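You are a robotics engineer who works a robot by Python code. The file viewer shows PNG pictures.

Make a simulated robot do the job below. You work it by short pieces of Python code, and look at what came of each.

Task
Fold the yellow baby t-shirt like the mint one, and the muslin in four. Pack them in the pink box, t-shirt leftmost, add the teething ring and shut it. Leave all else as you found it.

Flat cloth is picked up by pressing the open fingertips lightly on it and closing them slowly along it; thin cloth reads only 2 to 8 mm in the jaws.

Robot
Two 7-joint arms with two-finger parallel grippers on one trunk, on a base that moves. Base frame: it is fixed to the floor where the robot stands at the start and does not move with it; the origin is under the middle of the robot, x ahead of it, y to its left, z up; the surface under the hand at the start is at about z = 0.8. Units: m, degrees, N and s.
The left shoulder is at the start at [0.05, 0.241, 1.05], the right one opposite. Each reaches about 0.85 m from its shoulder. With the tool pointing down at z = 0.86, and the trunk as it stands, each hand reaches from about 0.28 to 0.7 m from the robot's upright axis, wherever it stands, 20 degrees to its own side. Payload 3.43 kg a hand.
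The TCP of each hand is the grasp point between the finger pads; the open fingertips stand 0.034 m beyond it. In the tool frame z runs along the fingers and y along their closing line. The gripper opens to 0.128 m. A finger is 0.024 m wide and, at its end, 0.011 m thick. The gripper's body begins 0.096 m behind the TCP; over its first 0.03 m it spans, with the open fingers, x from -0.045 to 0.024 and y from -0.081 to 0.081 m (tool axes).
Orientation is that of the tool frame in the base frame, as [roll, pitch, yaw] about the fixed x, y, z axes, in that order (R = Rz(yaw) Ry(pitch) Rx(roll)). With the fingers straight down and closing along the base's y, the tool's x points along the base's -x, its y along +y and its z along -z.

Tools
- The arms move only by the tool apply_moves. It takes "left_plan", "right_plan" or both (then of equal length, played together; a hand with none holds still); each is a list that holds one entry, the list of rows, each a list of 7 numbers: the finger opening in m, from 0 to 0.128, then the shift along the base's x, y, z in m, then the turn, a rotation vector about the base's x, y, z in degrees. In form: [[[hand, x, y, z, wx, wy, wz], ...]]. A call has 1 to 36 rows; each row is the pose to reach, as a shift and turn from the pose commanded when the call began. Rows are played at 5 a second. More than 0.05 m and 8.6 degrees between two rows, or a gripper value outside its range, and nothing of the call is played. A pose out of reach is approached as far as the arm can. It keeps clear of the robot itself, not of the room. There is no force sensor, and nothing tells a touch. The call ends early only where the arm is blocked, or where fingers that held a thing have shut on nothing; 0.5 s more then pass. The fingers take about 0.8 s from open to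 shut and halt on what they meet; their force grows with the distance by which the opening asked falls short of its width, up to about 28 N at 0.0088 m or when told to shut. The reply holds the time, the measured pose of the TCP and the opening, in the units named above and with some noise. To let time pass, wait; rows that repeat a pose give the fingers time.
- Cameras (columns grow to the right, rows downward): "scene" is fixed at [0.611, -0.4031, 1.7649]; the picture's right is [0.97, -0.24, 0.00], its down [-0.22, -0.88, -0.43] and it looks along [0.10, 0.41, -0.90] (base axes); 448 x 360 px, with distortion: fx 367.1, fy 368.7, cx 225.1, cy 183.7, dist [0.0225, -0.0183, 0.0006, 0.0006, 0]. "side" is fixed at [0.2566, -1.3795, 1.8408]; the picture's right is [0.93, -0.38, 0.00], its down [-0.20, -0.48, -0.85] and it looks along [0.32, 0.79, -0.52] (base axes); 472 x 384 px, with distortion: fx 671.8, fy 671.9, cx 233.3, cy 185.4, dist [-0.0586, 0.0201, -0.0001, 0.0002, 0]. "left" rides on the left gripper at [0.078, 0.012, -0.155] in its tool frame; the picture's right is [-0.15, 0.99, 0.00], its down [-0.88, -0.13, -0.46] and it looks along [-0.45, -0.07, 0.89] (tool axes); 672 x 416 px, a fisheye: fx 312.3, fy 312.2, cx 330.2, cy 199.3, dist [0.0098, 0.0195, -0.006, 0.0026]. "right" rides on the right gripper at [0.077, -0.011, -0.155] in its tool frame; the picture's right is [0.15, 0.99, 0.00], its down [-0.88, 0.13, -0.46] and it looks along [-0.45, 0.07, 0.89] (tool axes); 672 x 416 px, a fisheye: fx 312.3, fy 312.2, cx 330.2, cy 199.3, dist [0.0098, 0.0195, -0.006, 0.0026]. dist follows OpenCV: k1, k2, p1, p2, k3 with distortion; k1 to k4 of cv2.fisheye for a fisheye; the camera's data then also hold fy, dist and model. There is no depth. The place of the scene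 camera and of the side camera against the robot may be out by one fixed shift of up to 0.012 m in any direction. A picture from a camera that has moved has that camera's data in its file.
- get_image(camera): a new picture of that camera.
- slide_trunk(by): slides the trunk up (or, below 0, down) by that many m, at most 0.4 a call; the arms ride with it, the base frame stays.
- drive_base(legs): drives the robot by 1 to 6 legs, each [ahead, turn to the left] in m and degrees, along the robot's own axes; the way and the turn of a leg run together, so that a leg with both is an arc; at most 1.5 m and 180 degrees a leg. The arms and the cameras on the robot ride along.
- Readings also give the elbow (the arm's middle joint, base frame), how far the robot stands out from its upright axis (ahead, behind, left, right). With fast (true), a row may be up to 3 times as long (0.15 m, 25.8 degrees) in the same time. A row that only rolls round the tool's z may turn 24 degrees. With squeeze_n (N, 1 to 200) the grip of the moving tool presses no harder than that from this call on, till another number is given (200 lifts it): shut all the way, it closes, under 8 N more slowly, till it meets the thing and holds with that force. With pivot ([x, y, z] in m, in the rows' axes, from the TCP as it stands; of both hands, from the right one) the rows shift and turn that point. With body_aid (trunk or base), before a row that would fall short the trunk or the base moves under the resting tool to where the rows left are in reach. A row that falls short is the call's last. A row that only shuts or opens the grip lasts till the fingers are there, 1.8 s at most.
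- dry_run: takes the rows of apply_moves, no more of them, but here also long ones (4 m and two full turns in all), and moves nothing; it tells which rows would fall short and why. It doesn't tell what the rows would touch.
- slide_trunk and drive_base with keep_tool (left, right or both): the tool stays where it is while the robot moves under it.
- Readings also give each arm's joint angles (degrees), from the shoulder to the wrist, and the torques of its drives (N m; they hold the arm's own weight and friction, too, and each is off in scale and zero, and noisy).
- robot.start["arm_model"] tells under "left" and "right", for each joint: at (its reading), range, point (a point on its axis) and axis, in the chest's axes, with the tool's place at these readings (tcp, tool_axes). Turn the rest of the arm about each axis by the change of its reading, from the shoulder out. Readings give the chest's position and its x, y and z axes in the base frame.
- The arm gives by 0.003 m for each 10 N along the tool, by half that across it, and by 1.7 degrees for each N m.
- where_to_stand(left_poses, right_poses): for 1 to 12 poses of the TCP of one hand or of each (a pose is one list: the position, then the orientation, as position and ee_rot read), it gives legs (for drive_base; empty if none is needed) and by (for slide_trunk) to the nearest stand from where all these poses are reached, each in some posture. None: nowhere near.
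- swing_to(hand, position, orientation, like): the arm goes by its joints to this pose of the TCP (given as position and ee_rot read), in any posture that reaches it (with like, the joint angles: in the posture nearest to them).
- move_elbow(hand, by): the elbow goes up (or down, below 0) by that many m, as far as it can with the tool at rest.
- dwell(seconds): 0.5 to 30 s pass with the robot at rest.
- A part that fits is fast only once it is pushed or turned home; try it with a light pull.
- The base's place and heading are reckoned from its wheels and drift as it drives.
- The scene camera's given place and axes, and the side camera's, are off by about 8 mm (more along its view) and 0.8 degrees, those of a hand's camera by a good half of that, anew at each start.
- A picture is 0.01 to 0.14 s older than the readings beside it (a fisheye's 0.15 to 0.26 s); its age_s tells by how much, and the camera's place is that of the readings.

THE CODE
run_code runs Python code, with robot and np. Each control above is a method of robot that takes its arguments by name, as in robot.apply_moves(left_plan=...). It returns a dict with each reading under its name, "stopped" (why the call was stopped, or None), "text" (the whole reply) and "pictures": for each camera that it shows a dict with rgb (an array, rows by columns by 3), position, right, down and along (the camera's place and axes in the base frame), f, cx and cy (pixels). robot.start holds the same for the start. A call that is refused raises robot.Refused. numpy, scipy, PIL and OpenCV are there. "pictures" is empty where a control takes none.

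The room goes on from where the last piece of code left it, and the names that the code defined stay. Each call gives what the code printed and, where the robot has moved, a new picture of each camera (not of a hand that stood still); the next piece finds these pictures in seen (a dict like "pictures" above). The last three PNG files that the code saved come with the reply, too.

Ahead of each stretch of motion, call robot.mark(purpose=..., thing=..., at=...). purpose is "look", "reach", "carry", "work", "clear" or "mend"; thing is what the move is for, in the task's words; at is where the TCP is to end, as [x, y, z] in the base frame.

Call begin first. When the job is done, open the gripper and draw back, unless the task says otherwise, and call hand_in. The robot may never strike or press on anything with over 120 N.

Request:
begin()

```text
The code runs in /workdir/runs/start0.
time: 0.0
left_position: [0.6076, 0.0985, 0.9202]
left_ee_rot: [179.8, -0.1, 179.9]
left_gripper_width: 0.128
left_joint angles: [101.9, 5.8, -93.3, 40.8, 99.2, -97.8, 35.1]
left_joint torques: [17.76, -0.21, 3.52, -1.1, 0.13, -0.05, 0.06]
left_elbow: [0.354, 0.253, 1.113]
right_position: [0.4041, -0.1757, 1.0183]
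right_ee_rot: [180.0, -0.1, 179.9]
right_gripper_width: 0.128
right_joint angles: [129.1, 40.2, -101.8, 102.2, -58.2, 97.7, -118.9]
right_joint torques: [10.18, -1.84, 5.73, -3.87, -0.15, 0.04, 0.08]
right_elbow: [0.246, -0.426, 1.204]
trunk travel left (down, up): [-0.222, 0.18]
robot x, y, heading: [-0.0019, -0.0013, -0.0]
stands out: [0.66, 0.28, 0.32, 0.49]
chest position: [0.0, -0.0, 1.0503]
chest axes: [[1.0, 0.0, 0.0], [0.0, 1.0, 0.0], [0.0, 0.0, 1.0]]
at 0 s; pictures: scene, right, left, side
```

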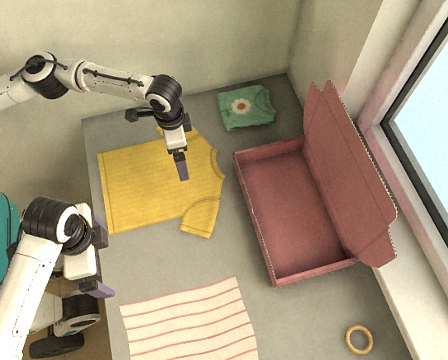

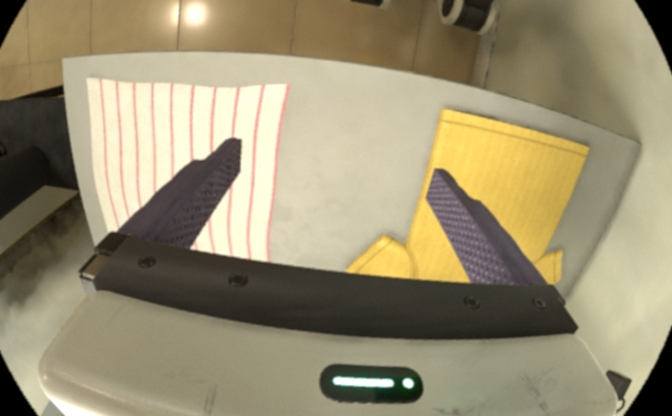

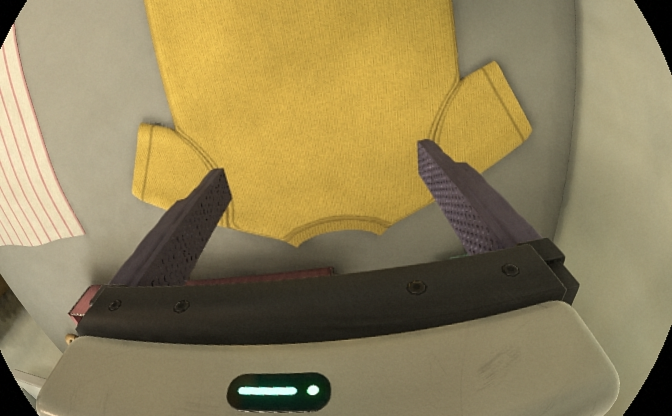

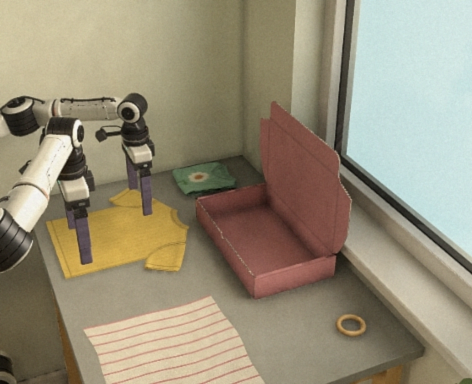

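```python
import numpy as np, cv2, json
from PIL import Image
S=robot.start
print(S.keys())
for k,p in S['pictures'].items():
    print(k,{a:(b if a!='rgb' else b.shape) for a,b in p.items()})
print(S['text'])
print(S['arm_model'])
def up(p,name,box=None,s=3):
    im=Image.fromarray(p['rgb'] if isinstance(p,dict) else p)
    if box: im=im.crop(box)
    im=im.resize((int(im.width*s),int(im.height*s)),Image.LANCZOS); im.save(name)
up(S['pictures']['scene'],'a.png',s=3.5)
up(S['pictures']['side'],'b.png',s=3.3)
```

```text
dict_keys(['stopped', 'text', 'time', 'left_position', 'left_ee_rot', 'left_gripper_width', 'left_joint angles', 'left_joint torques', 'left_elbow', 'right_position', 'right_ee_rot', 'right_gripper_width', 'right_joint angles', 'right_joint torques', 'right_elbow', 'trunk travel left (down, up)', 'robot x, y, heading', 'stands out', 'chest position', 'chest axes', 'pictures', 'arm_model'])
scene {'position': array([ 0.611 , -0.4031,  1.7649]), 'right': array([ 0.971, -0.239,  0.   ]), 'down': array([-0.2162, -0.8782, -0.4267]), 'along': array([ 0.102 ,  0.4144, -0.9044]), 'f': 367.1, 'cx': 225.1, 'cy': 183.7, 'fy': 368.7, 'dist': array([ 0.0225, -0.0183,  0.0006,  0.0006,  0.    ]), 'model': 'radial', 'age_s': 0.039, 'rgb': (360, 448, 3)}
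right {'position': array([ 0.3262, -0.1883,  1.1731]), 'right': array([-1.457e-01,  9.893e-01, -4.000e-04]), 'down': array([0.882 , 0.1301, 0.4531]), 'along': array([ 0.4483,  0.0657, -0.8914]), 'f': 312.3, 'cx': 330.2, 'cy': 199.3, 'fy': 312.2, 'dist': array([ 0.0098,  0.0195, -0.006 ,  0.0026]), 'model': 'fisheye', 'age_s': 0.204, 'rgb': (416, 672, 3)}
left {'position': array([0.53  , 0.1093, 1.0749]), 'right': array([0.1467, 0.9892, 0.0023]), 'down': array([ 0.8816, -0.1318,  0.4533]), 'along': array([ 0.4488, -0.0644, -0.8913]), 'f': 312.3, 'cx': 330.2, 'cy': 199.3, 'fy': 312.2, 'dist': array([ 0.0098,  0.0195, -0.006 ,  0.0026]), 'model': 'fisheye', 'age_s': 0.201, 'rgb': (416, 672, 3)}
side {'position': array([ 0.2566, -1.3795,  1.8408]), 'right': array([ 0.9264, -0.3766,  0.    ]), 'down': array([-0.1958, -0.4817, -0.8542]), 'along': array([ 0.3217,  0.7913, -0.52  ]), 'f': 671.8, 'cx': 233.3, 'cy': 185.4, 'fy': 671.9, 'dist': array([-0.0586,  0.0201, -0.0001,  0.0002,  0.    ]), 'model': 'radial', 'age_s': 0.029, 'rgb': (384, 472, 3)}
time: 0.0
left_position: [0.6076, 0.0985, 0.9202]
left_ee_rot: [179.8, -0.1, 179.9]
left_gripper_width: 0.128
left_joint angles: [101.9, 5.8, -93.3, 40.8, 99.2, -97.8, 35.1]
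left_joint torques: [17.76, -0.21, 3.52, -1.1, 0.13, -0.05, 0.06]
left_elbow: [0.354, 0.253, 1.113]
right_position: [0.4041, -0.1757, 1.0183]
right_ee_rot: [180.0, -0.1, 179.9]
right_gripper_width: 0.128
right_joint angles: [129.1, 40.2, -101.8, 102.2, -58.2, 97.7, -118.9]
right_joint torques: [10.18, -1.84, 5.73, -3.87, -0.15, 0.04, 0.08]
right_elbow: [0.246, -0.426, 1.204]
trunk travel left (down, up): [-0.222, 0.18]
robot x, y, heading: [-0.0019, -0.0013, -0.0]
stands out: [0.66, 0.28, 0.32, 0.49]
chest position: [0.0, -0.0, 1.0503]
chest axes: [[1.0, 0.0, 0.0], [0.0, 1.0, 0.0], [0.0, 0.0, 1.0]]
{'left': {'at': [101.91, 5.85, -93.29, 40.78, 99.25, -97.79, 35.1], 'range': [[-66.0, 170.0], [-23.0, 147.0], [-147.0, 147.0], [2.0, 144.0], [-164.0, 164.0], [-115.0, 115.0], [-172.0, 172.0]], 'point': [[0.05, 0.1768, 0.0], [0.05, 0.2412, 0.0], [0.1405, 0.2506, 0.0191], [0.354, 0.2529, 0.0629], [0.4427, 0.2144, 0.0789], [0.608, 0.0978, 0.1059], [0.6079, 0.098, 0.0509]], 'axis': [[0.0, -1.0, 0.0], [-0.2064, 0.0, 0.9785], [-0.9734, -0.1019, -0.2053], [0.2003, 0.0572, -0.9781], [-0.8098, 0.5715, -0.1325], [-0.5764, -0.8172, -0.0015], [0.0017, -0.003, 1.0]], 'slides': [False, False, False, False, False, False, False], 'tcp': [0.6075, 0.0985, -0.1301], 'tool_axes': [[-1.0, 0.0018, 0.0017], [0.0018, 1.0, 0.003], [-0.0017, 0.003, -1.0]]}, 'right': {'at': [129.08, 40.18, -101.85, 102.19, -58.19, 97.65, -118.85], 'range': [[-66.0, 170.0], [-23.0, 147.0], [-147.0, 147.0], [2.0, 144.0], [-164.0, 164.0], [-115.0, 115.0], [-172.0, 172.0]], 'point': [[0.05, -0.1767, 0.0], [0.05, -0.2411, 0.0], [0.1052, -0.3012, 0.0448], [0.2462, -0.4262, 0.1541], [0.3066, -0.3524, 0.1771], [0.4046, -0.1755, 0.204], [0.4045, -0.1756, 0.149]], 'axis': [[0.0, -1.0, 0.0], [0.6304, 0.0, -0.7763], [0.5931, -0.6452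, 0.4816], [-0.5141, 0.1569, 0.8432], [0.4804, 0.8671, 0.1316], [-0.8748, 0.4845, 0.0015], [-0.0021, -0.0006, -1.0]], 'slides': [False, False, False, False, False, False, False], 'tcp': [0.4041, -0.1757, -0.032], 'tool_axes': [[-1.0, 0.0022, 0.0021], [0.0022, 1.0, -0.0006], [-0.0021, -0.0006, -1.0]]}}
at 0 s; pictures: a.png, b.png
```

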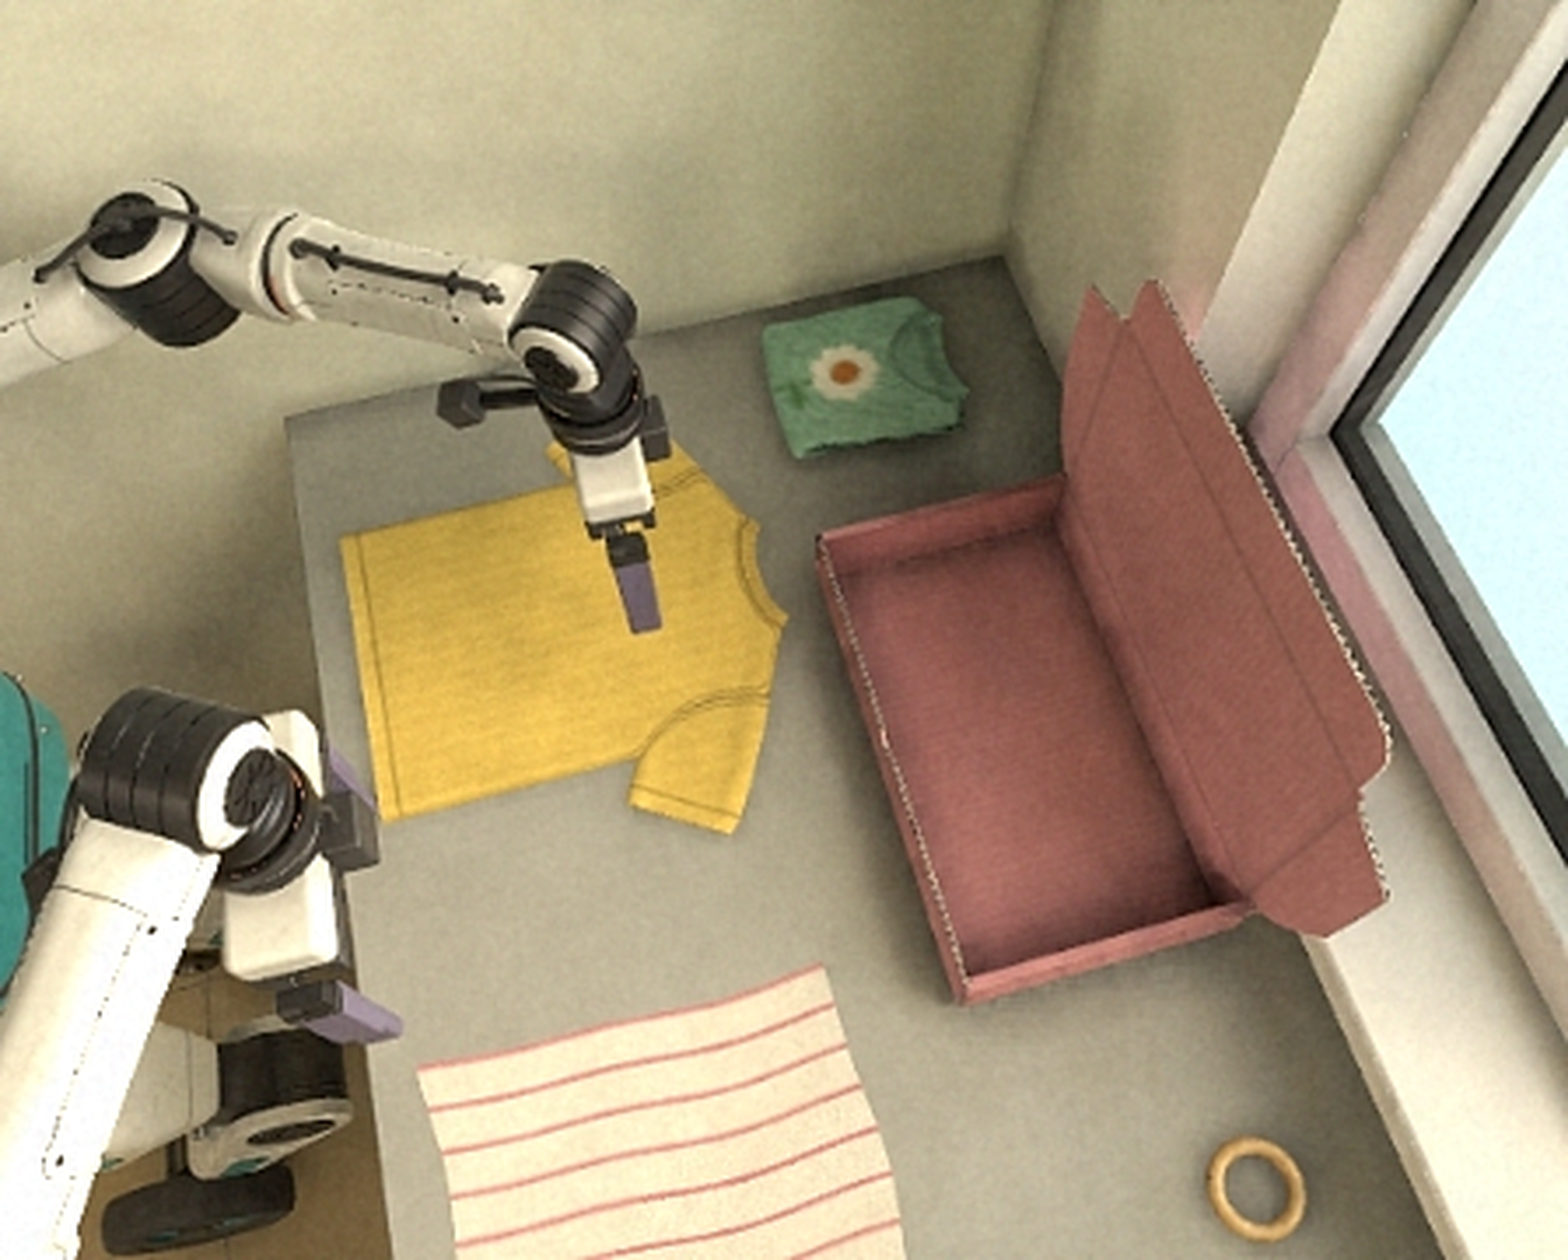

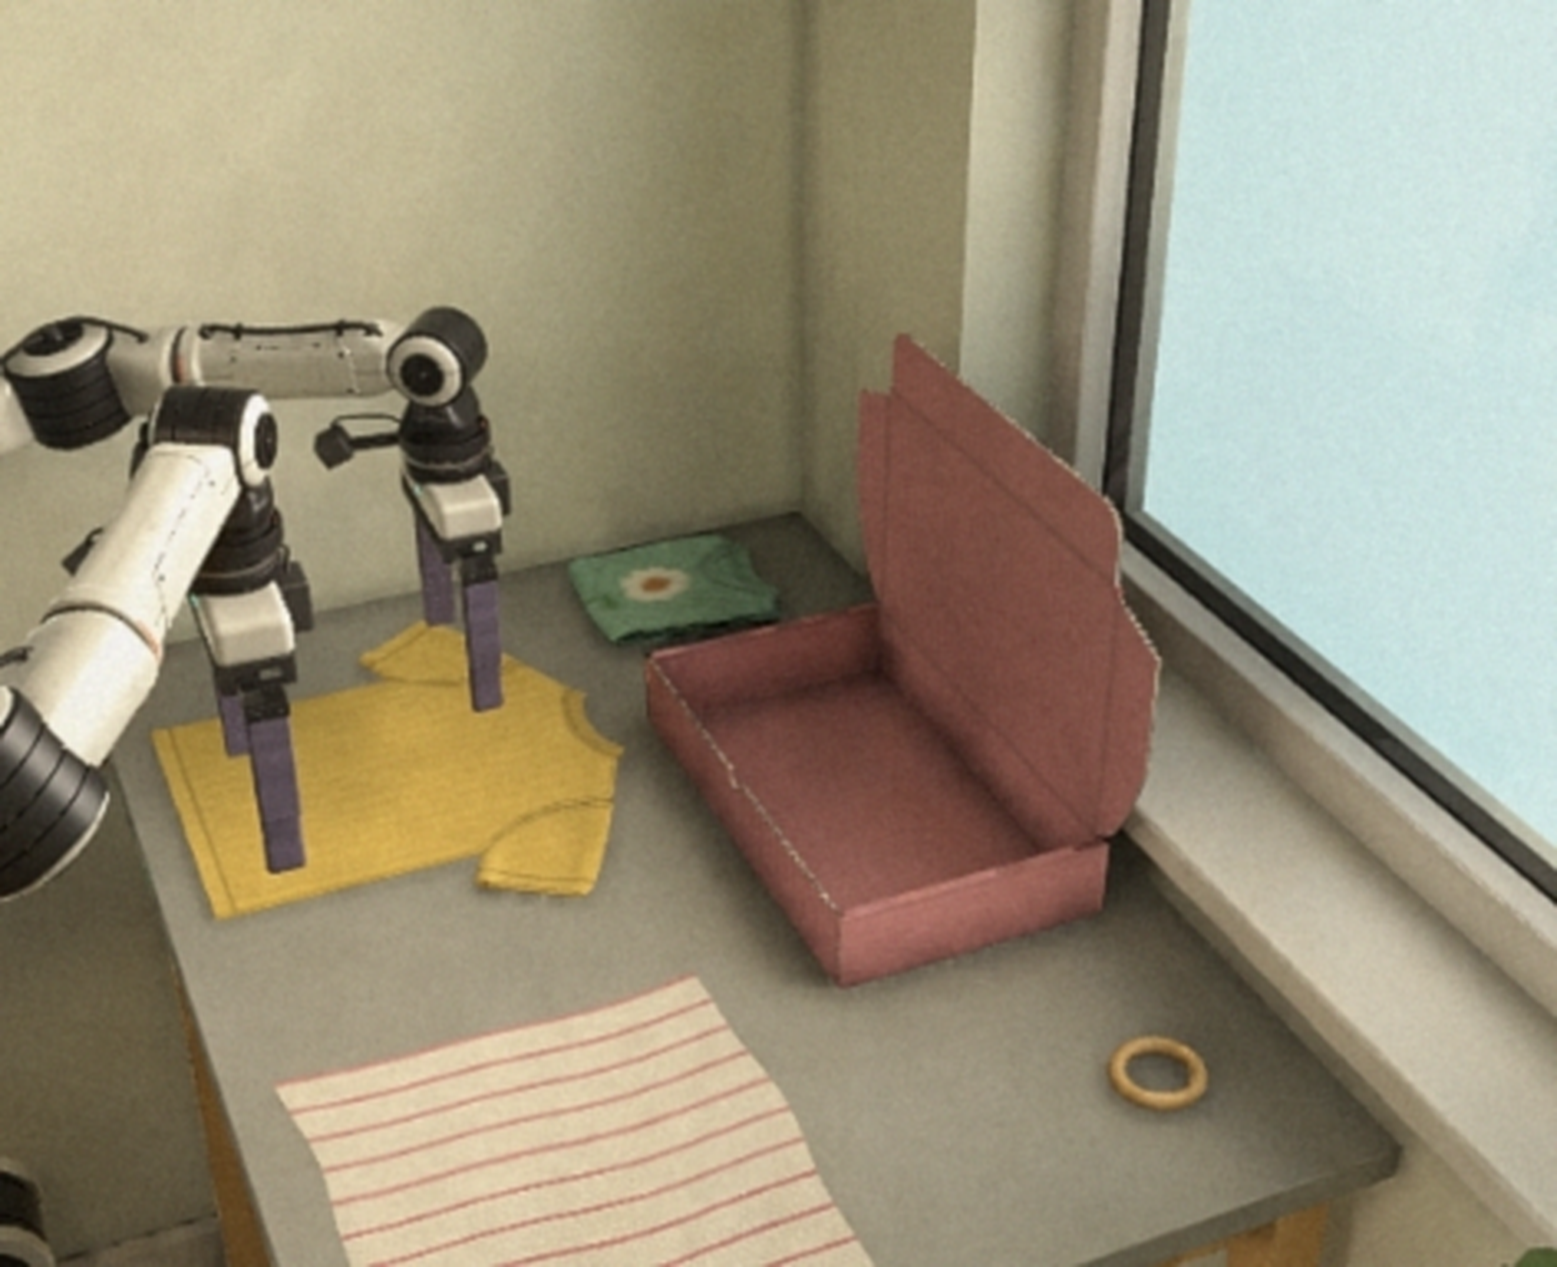

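```python
from scipy.spatial.transform import Rotation as Rot
def Kof(p): return np.array([[p['f'],0,p['cx']],[0,p['fy'],p['cy']],[0,0,1.]])
def Rof(p):
    R=np.array([p['right'],p['down'],p['along']],float)
    u,s,vt=np.linalg.svd(R); return u@vt
def proj(p,X):
    X=np.atleast_2d(np.array(X,float)); c=(X-p['position'])@Rof(p).T
    d=np.array(p['dist'],float)
    if p['model']=='fisheye':
        r=np.hypot(c[:,0],c[:,1]); th=np.arctan2(r,c[:,2])
        td=th*(1+d[0]*th**2+d[1]*th**4+d[2]*th**6+d[3]*th**8)
        x=td*c[:,0]/np.maximum(r,1e-9); y=td*c[:,1]/np.maximum(r,1e-9)
    else:
        a=c[:,0]/c[:,2]; b=c[:,1]/c[:,2]; r2=a*a+b*b
        k=1+d[0]*r2+d[1]*r2**2+d[4]*r2**3
        x=a*k+2*d[2]*a*b+d[3]*(r2+2*a*a); y=b*k+d[2]*(r2+2*b*b)+2*d[3]*a*b
    return np.stack([p['f']*x+p['cx'],p['fy']*y+p['cy']],1)
def ray(p,uv):
    uv=np.atleast_2d(np.array(uv,float)); d=np.array(p['dist'],float)
    if p['model']=='fisheye':
        x=(uv[:,0]-p['cx'])/p['f']; y=(uv[:,1]-p['cy'])/p['fy']; td=np.hypot(x,y); th=td.copy()
        for i in range(20): th=th-(th*(1+d[0]*th**2+d[1]*th**4+d[2]*th**6+d[3]*th**8)-td)/(1+3*d[0]*th**2+5*d[1]*th**4+7*d[2]*th**6+9*d[3]*th**8)
        c=np.stack([np.sin(th)*x/np.maximum(td,1e-9),np.sin(th)*y/np.maximum(td,1e-9),np.cos(th)],1)
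    else:
        n=cv2.undistortPoints(uv.reshape(-1,1,2),Kof(p),d).reshape(-1,2); c=np.c_[n,np.ones(len(n))]; c/=np.linalg.norm(c,axis=1)[:,None]
    return c@Rof(p)
def onz(p,uv,z=0.8):
    r=ray(p,uv); t=(z-p['position'][2])/r[:,2]; return p['position']+r*t[:,None]
def tri(*obs):
    A=np.zeros((3,3)); b=np.zeros(3); L=[]
    for p,uv in obs:
        r=ray(p,uv)[0]; M=np.eye(3)-np.outer(r,r); A+=M; b+=M@p['position']; L.append((M,p['position']))
    X=np.linalg.solve(A,b); return X.round(4),[round(float(np.linalg.norm(M@(X-o))),4) for M,o in L]
def ortho(p,name=None,xr=(0.25,1.15),yr=(-0.7,0.5),z=0.8,res=0.001,grid=0.05,pts=None):
    # picture: up = +x, left = +y
    xs=np.arange(xr[1],xr[0],-res); ys=np.arange(yr[1],yr[0],-res)
    XX,YY=np.meshgrid(xs,ys,indexing='ij')
    uv=proj(p,np.c_[XX.ravel(),YY.ravel(),np.full(XX.size,z)]).reshape(*XX.shape,2).astype(np.float32)
    im=cv2.remap(np.ascontiguousarray(p['rgb']),uv[...,0],uv[...,1],cv2.INTER_CUBIC)
    if grid:
        ov=im.copy()
        for x in np.arange(np.ceil(xr[0]/grid)*grid,xr[1],grid):
            r=int(round((xr[1]-x)/res)); cv2.line(ov,(0,r),(im.shape[1],r),(0,0,255),1); cv2.putText(im,'%.2f'%x,(2,r-2),0,0.4,(0,0,120),1); cv2.putText(ov,'%.2f'%x,(2,r-2),0,0.4,(0,0,120),1)
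        for y in np.arange(np.ceil(yr[0]/grid)*grid,yr[1],grid):
            c=int(round((yr[1]-y)/res)); cv2.line(ov,(c,0),(c,im.shape[0]),(0,0,255),1); cv2.putText(im,'%.2f'%y,(c+2,12),0,0.4,(0,0,120),1); cv2.putText(ov,'%.2f'%y,(c+2,12),0,0.4,(0,0,120),1)
        im=cv2.addWeighted(im,0.75,ov,0.25,0)
    if pts is not None:
        for q in pts: cv2.circle(im,(int(round((yr[1]-q[1])/res)),int(round((xr[1]-q[0])/res))),4,(255,0,0),1)
    if name: Image.fromarray(im).save(name)
    return im
def avg(cam,n=6):
    ps=[robot.get_image(camera=cam)['pictures'][cam] for i in range(n)]
    p=dict(ps[-1]); p['rgb']=np.mean([q['rgb'] for q in ps],0).round().astype(np.uint8); return p
P0={c:avg(c) for c in ['scene','side','left','right']}
ortho(P0['scene'],'a.png'); ortho(P0['side'],'b.png'); ortho(P0['right'],'c.png')
```

```text
at 0 s; pictures: a.png, b.png, c.png
```

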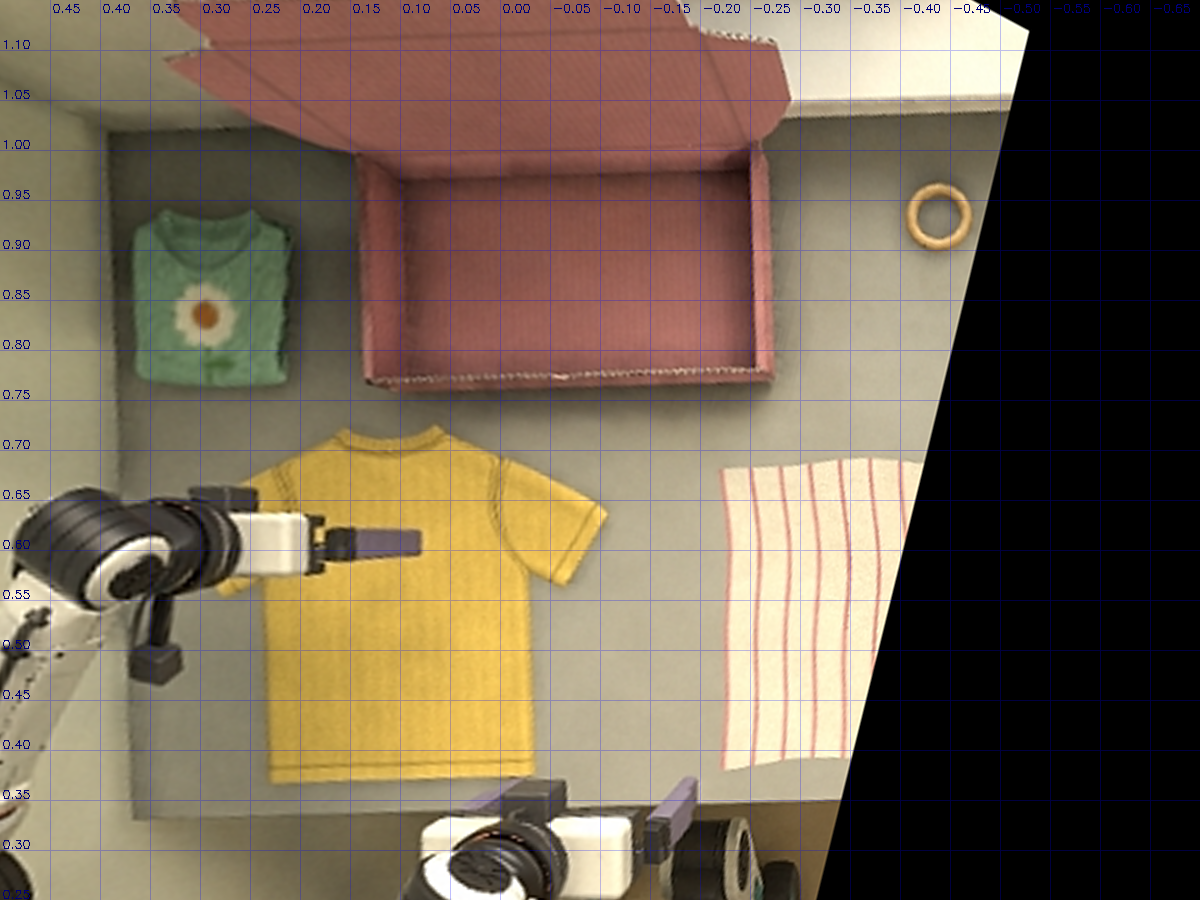

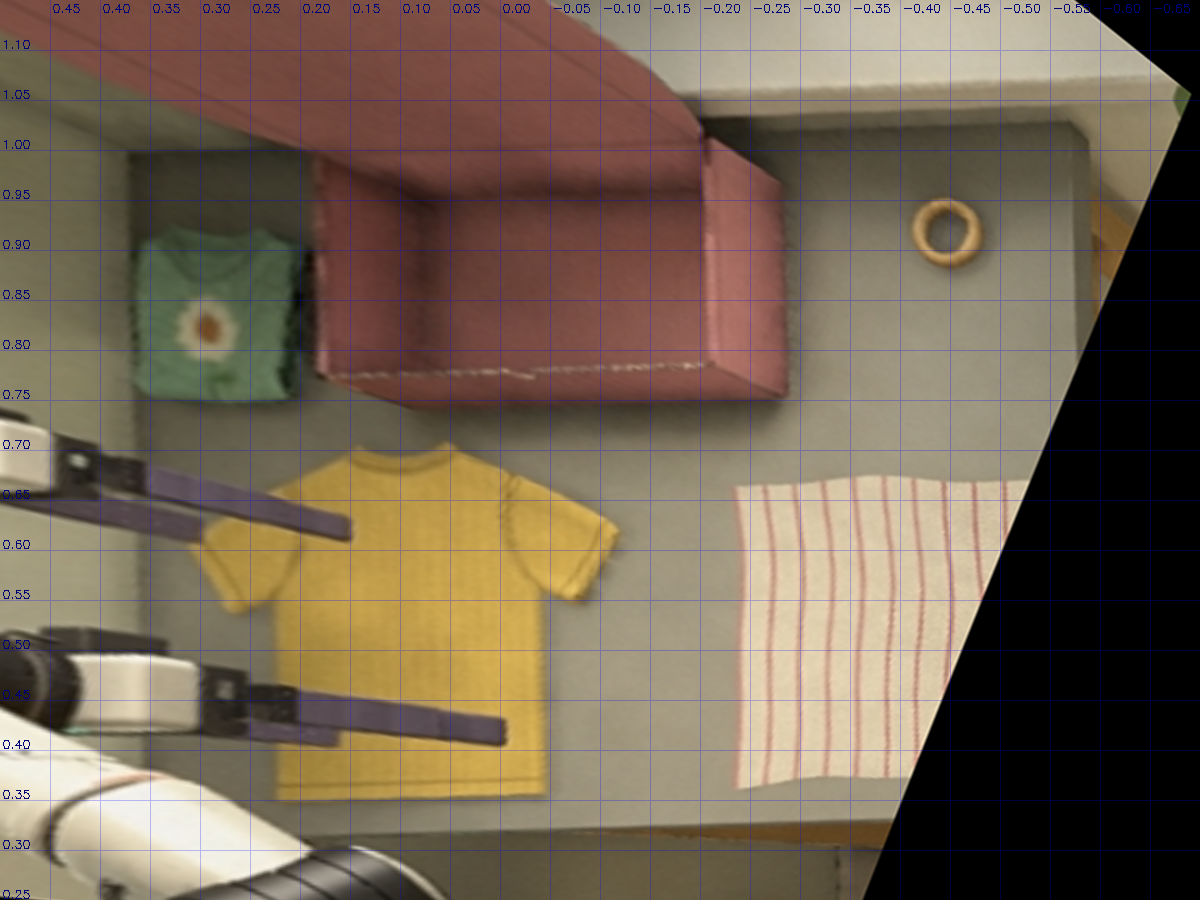

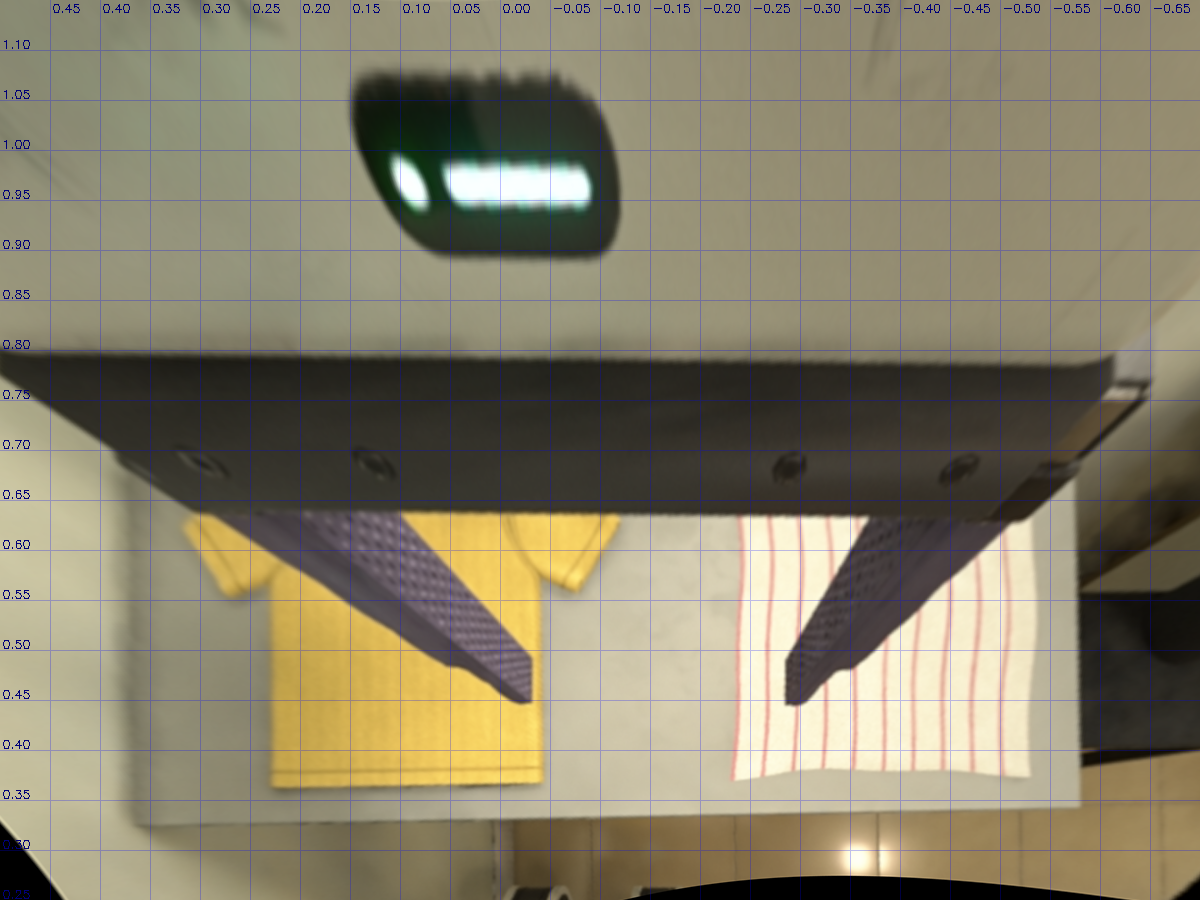

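```python
PS=avg('scene',16); PD=avg('side',16)
ortho(P0['left'],'a.png',xr=(0.3,0.8),yr=(-0.35,0.42),res=0.0006)
a=Image.fromarray(PS['rgb']).crop((205,70,290,145)).resize((85*9,75*9),Image.BICUBIC)
b=Image.fromarray(PD['rgb']).crop((160,145,250,210)).resize((90*9,65*9),Image.BICUBIC)
im=Image.new('RGB',(a.width+b.width,a.height)); im.paste(a,(0,0)); im.paste(b,(a.width,0)); im.save('b.png')
a=Image.fromarray(PS['rgb']).crop((220,70,410,300)).resize((190*5,230*5),Image.BICUBIC)
b=Image.fromarray(PD['rgb']).crop((185,90,365,310)).resize((180*5,220*5),Image.BICUBIC)
im=Image.new('RGB',(a.width+b.width,a.height)); im.paste(a,(0,0)); im.paste(b,(a.width,0)); im.save('c.png')
```

```text
at 0 s; pictures: a.png, b.png, c.png
```

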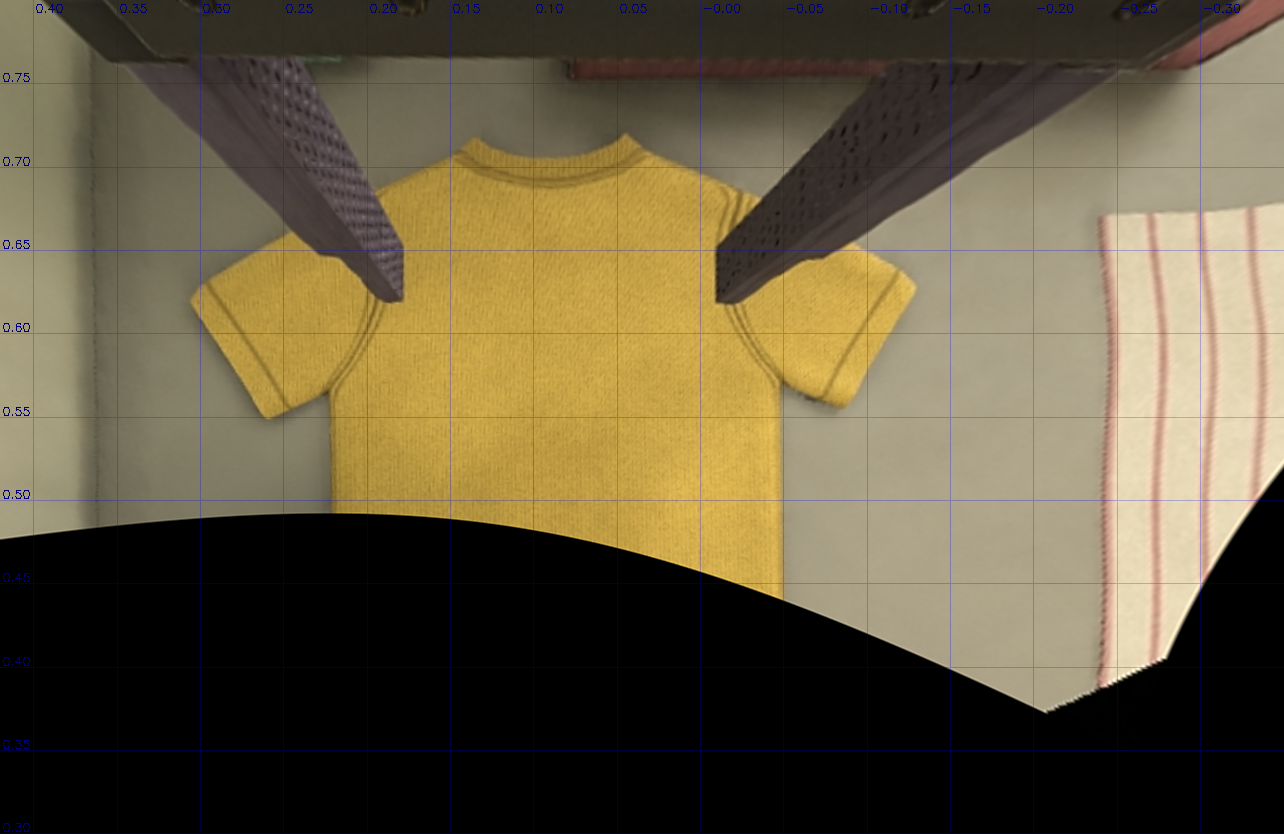

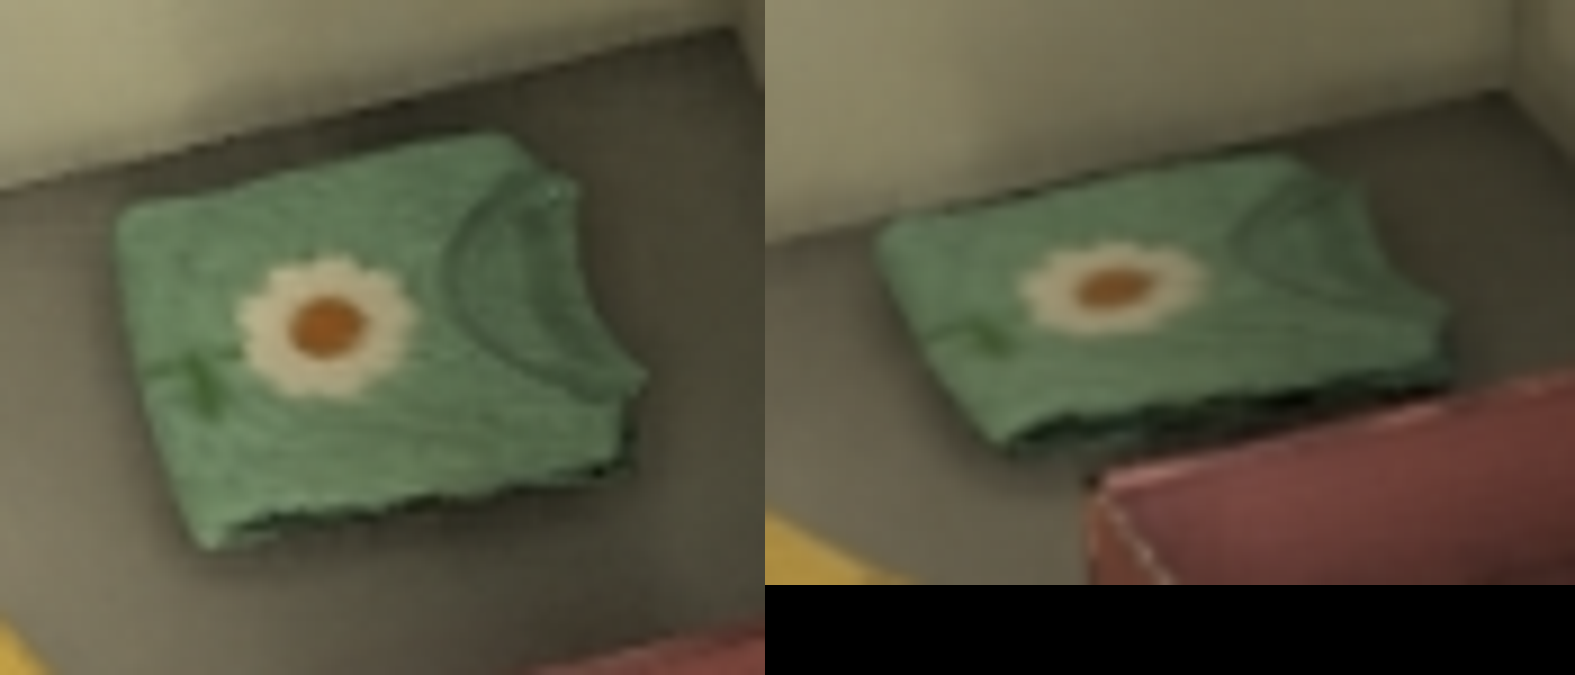

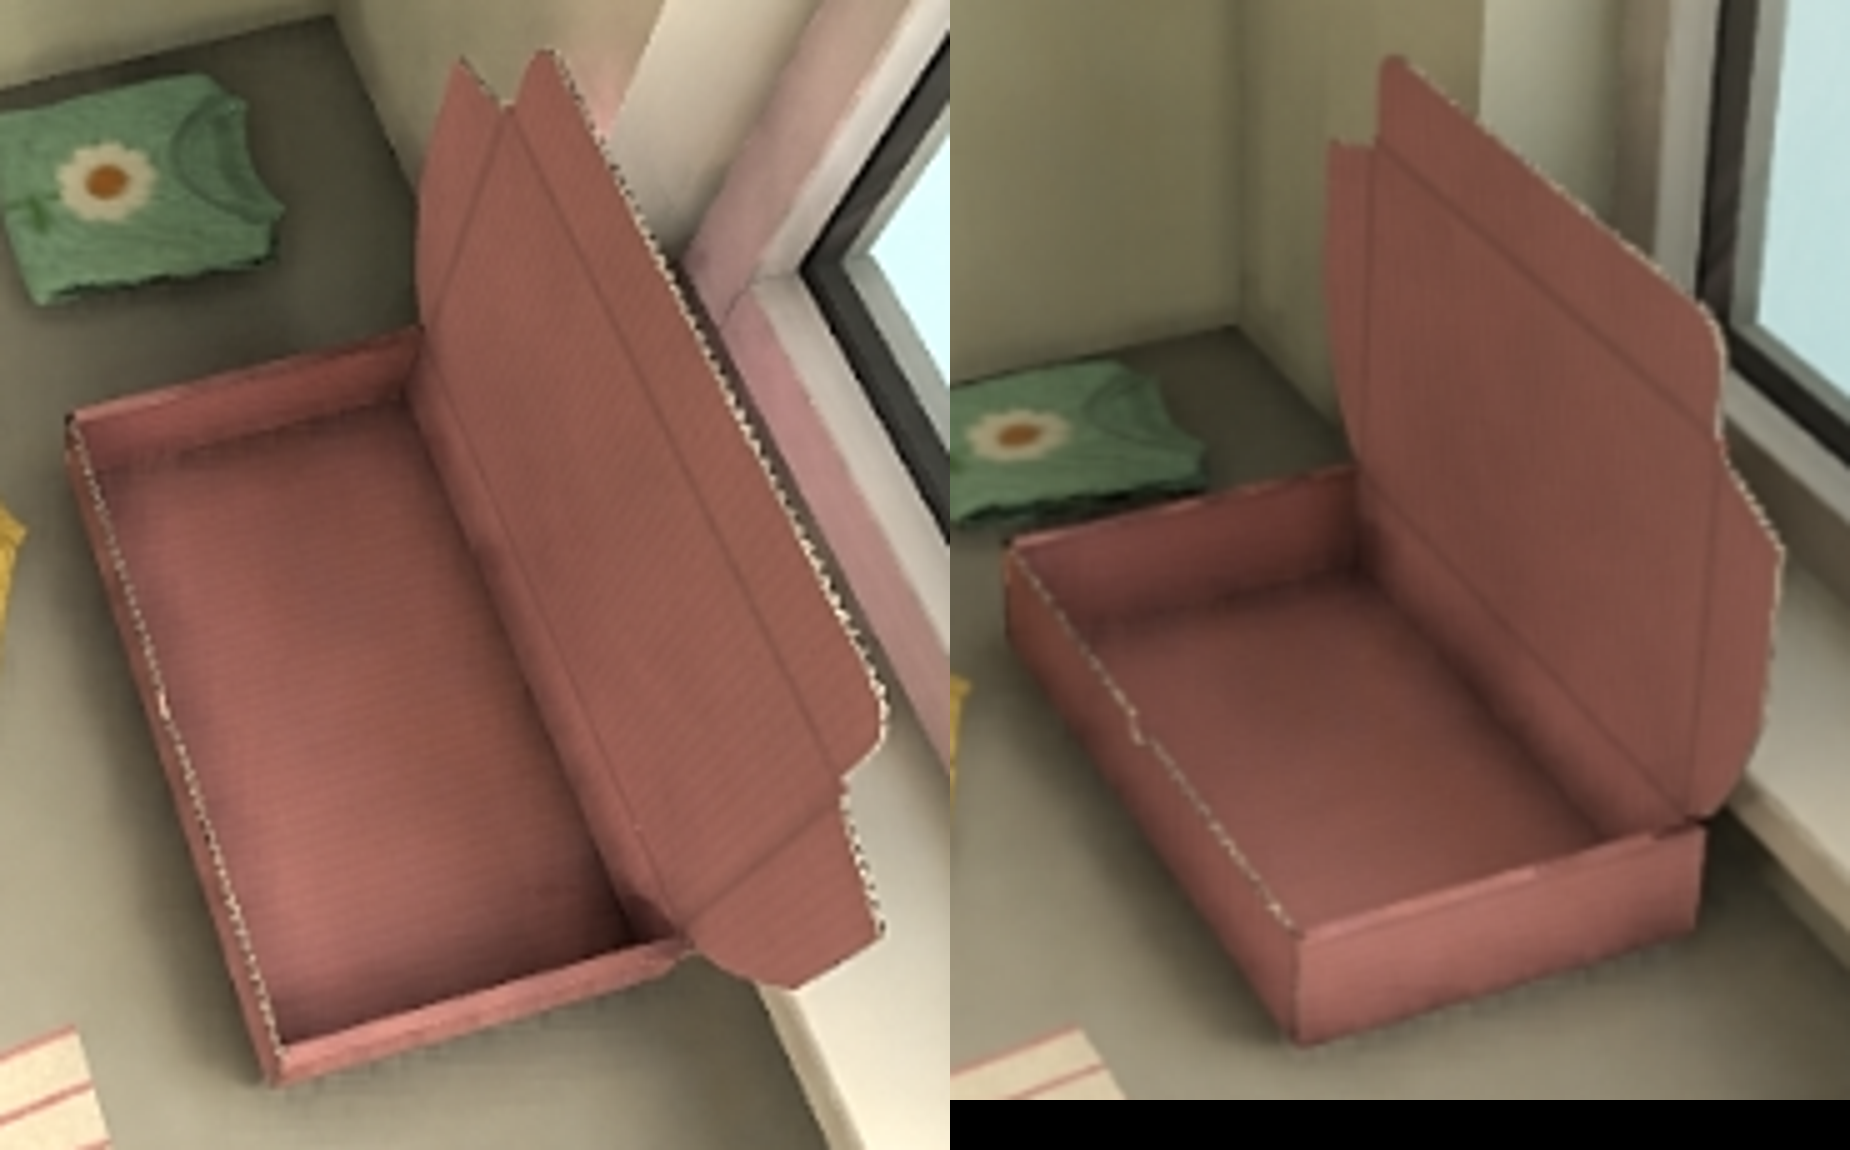

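```python
def Rrpy(e): return Rot.from_euler('xyz',e,degrees=True).as_matrix()
def pose(r,h): return np.array(r[h+'_position'],float),Rrpy(r[h+'_ee_rot'])
def tips(r,h):
    p,R=pose(r,h); w=r[h+'_gripper_width']/2
    L=[[sx*0.012,sy*(w+t),0.034] for sy in(-1,1) for sx in (-1,1) for t in (0,0.011)]
    return p+np.array(L)@R.T
def crop(p,c,half=20,s=10,pts=None,lab=True):
    x0,y0=int(round(c[0]))-half,int(round(c[1]))-half
    M=np.array([[s,0,-x0*s],[0,s,-y0*s]],float)
    im=cv2.warpAffine(np.ascontiguousarray(p['rgb']),M,(2*half*s,2*half*s),flags=cv2.INTER_CUBIC)
    if pts is not None:
        for q in pts: cv2.circle(im,(int(round((q[0]-x0)*s)),int(round((q[1]-y0)*s))),3,(255,0,0),1)
    if lab:
        st=10 if half>=15 else 5
        for x in range((x0//st+1)*st,x0+2*half,st): cv2.line(im,((x-x0)*s,0),((x-x0)*s,8),(255,255,255),1); cv2.putText(im,str(x),((x-x0)*s-12,20),0,0.4,(255,255,255),1)
        for y in range((y0//st+1)*st,y0+2*half,st): cv2.line(im,(0,(y-y0)*s),(8,(y-y0)*s),(255,255,255),1); cv2.putText(im,str(y),(10,(y-y0)*s+4),0,0.4,(255,255,255),1)
    return im
def sheet(ims,name,n=4):
    h=max(i.shape[0] for i in ims); w=max(i.shape[1] for i in ims)
    out=np.zeros((h*((len(ims)+n-1)//n),w*min(n,len(ims)),3),np.uint8)
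    for k,i in enumerate(ims): out[(k//n)*h:(k//n)*h+i.shape[0],(k%n)*w:(k%n)*w+i.shape[1]]=i
    Image.fromarray(out).save(name)
r0=robot.get_image(camera='left'); print({k:v for k,v in r0.items() if k not in('pictures',)})
ims=[]
for h in ['left','right']:
    uv=proj(P0[h],tips(S,h)); print(h,uv.round(1))
    ims+= [crop(P0[h],uv[:4].mean(0),25,8,uv),crop(P0[h],uv[4:].mean(0),25,8,uv)]
for p in [PS,PD]:
  for h in ['left','right']:
    uv=proj(p,tips(S,h)); print(h,uv.round(1))
    ims+= [crop(p,uv[:4].mean(0),20,10,uv),crop(p,uv[4:].mean(0),20,10,uv)]
sheet(ims,'a.png')
```

```text
{'stopped': None, 'text': 'taken', 'taken': ''}
left [[242.9 203.6]
 [228.6 205.6]
 [233.8 172.3]
 [219.1 174.7]
 [426.8 179.5]
 [442.  177.5]
 [426.  145.9]
 [441.8 144.1]]
right [[236.  180. ]
 [220.7 178. ]
 [237.  146.4]
 [221.  144.6]
 [419.4 204.6]
 [433.6 206.6]
 [428.7 173.4]
 [443.3 175.9]]
left [[188.9 179.5]
 [189.7 183.2]
 [180.  181.4]
 [180.8 185.1]
 [179.9 139.4]
 [179.2 136.1]
 [171.4 141.1]
 [170.7 137.8]]
right [[113.5 297.5]
 [114.1 303. ]
 [101.6 300.5]
 [102.2 306. ]
 [107.1 238.4]
 [106.6 233.7]
 [ 96.  240.9]
 [ 95.6 236.2]]
left [[157.2 210. ]
 [158.4 212.2]
 [148.2 211.9]
 [149.4 214.1]
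 [143.8 185.9]
 [142.8 183.9]
 [135.3 187.6]
 [134.3 185.6]]
right [[ 98.4 257.9]
 [ 99.6 260.9]
 [ 87.  260.5]
 [ 88.1 263.5]
 [ 86.1 225.5]
 [ 85.1 222.9]
 [ 75.4 227.7]
 [ 74.5 225.1]]
at 0 s; pictures: a.png
```

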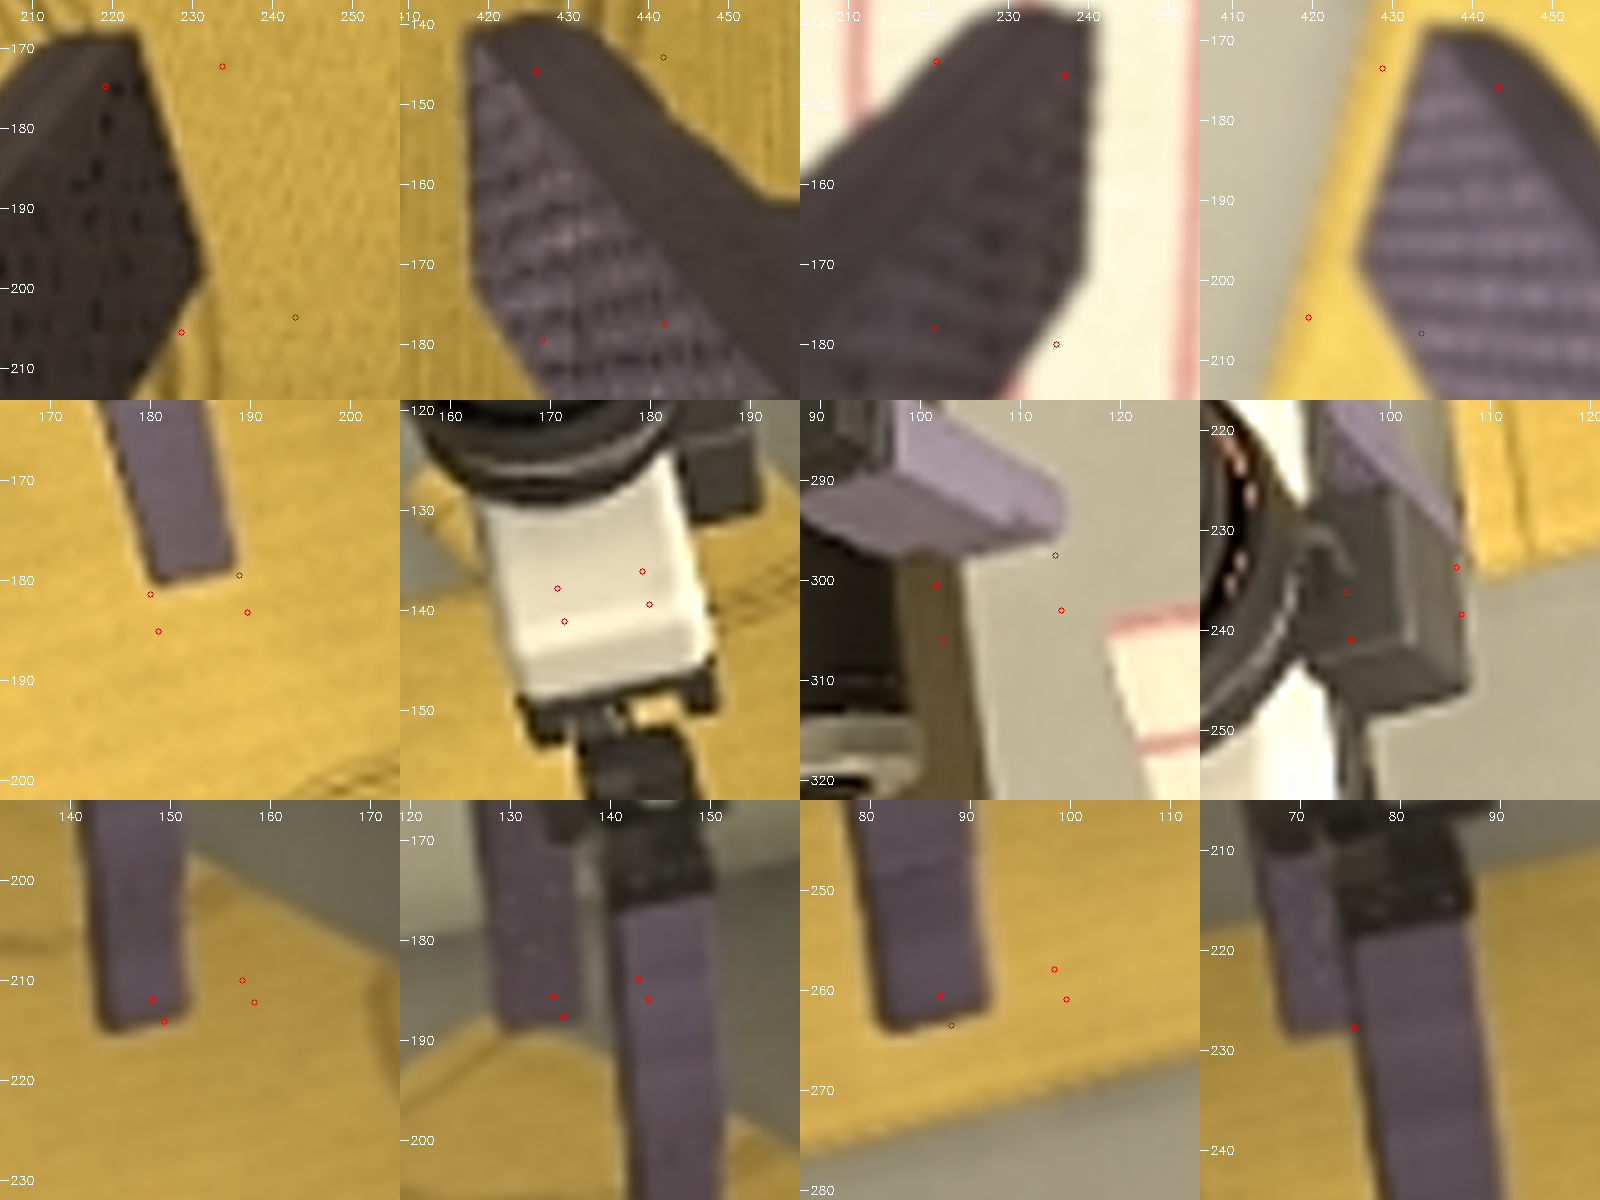

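```python
F={'hemL':(0.363,0.226),'hemR':(0.368,-0.042),'slRb':(0.558,-0.08),'slRt':(0.63,-0.122),'colR':(0.72,0.05),'colL':(0.717,0.14),'slLt':(0.62,0.31),'slLb':(0.55,0.263),'mNL':(0.372,-0.234),'mFL':(0.674,-0.234)}
offs={'scene':(0.006,0.012),'side':(-0.012,0.0),'left':(0,-0.005),'right':(0,0.003)}
CAM={'scene':PS,'side':PD,'left':P0['left'],'right':P0['right']}
for nm,cs in [('a',['scene']),('b',['side']),('c',['left','right'])]:
    ims=[]
    for c in cs:
        for k,v in F.items():
            if c=='left' and k in('hemL','hemR','mNL'): continue
            if c=='right' and k in('colR','colL','mFL'): continue
            uv=proj(CAM[c],[v[0]+offs[c][0],v[1]+offs[c][1],0.8])[0]
            im=crop(CAM[c],uv,14,11); cv2.putText(im,c+' '+k,(60,295),0,0.6,(255,0,0),2); ims.append(im)
    sheet(ims,nm+'.png',5)
```

```text
at 0 s; pictures: a.png, b.png, c.png
```

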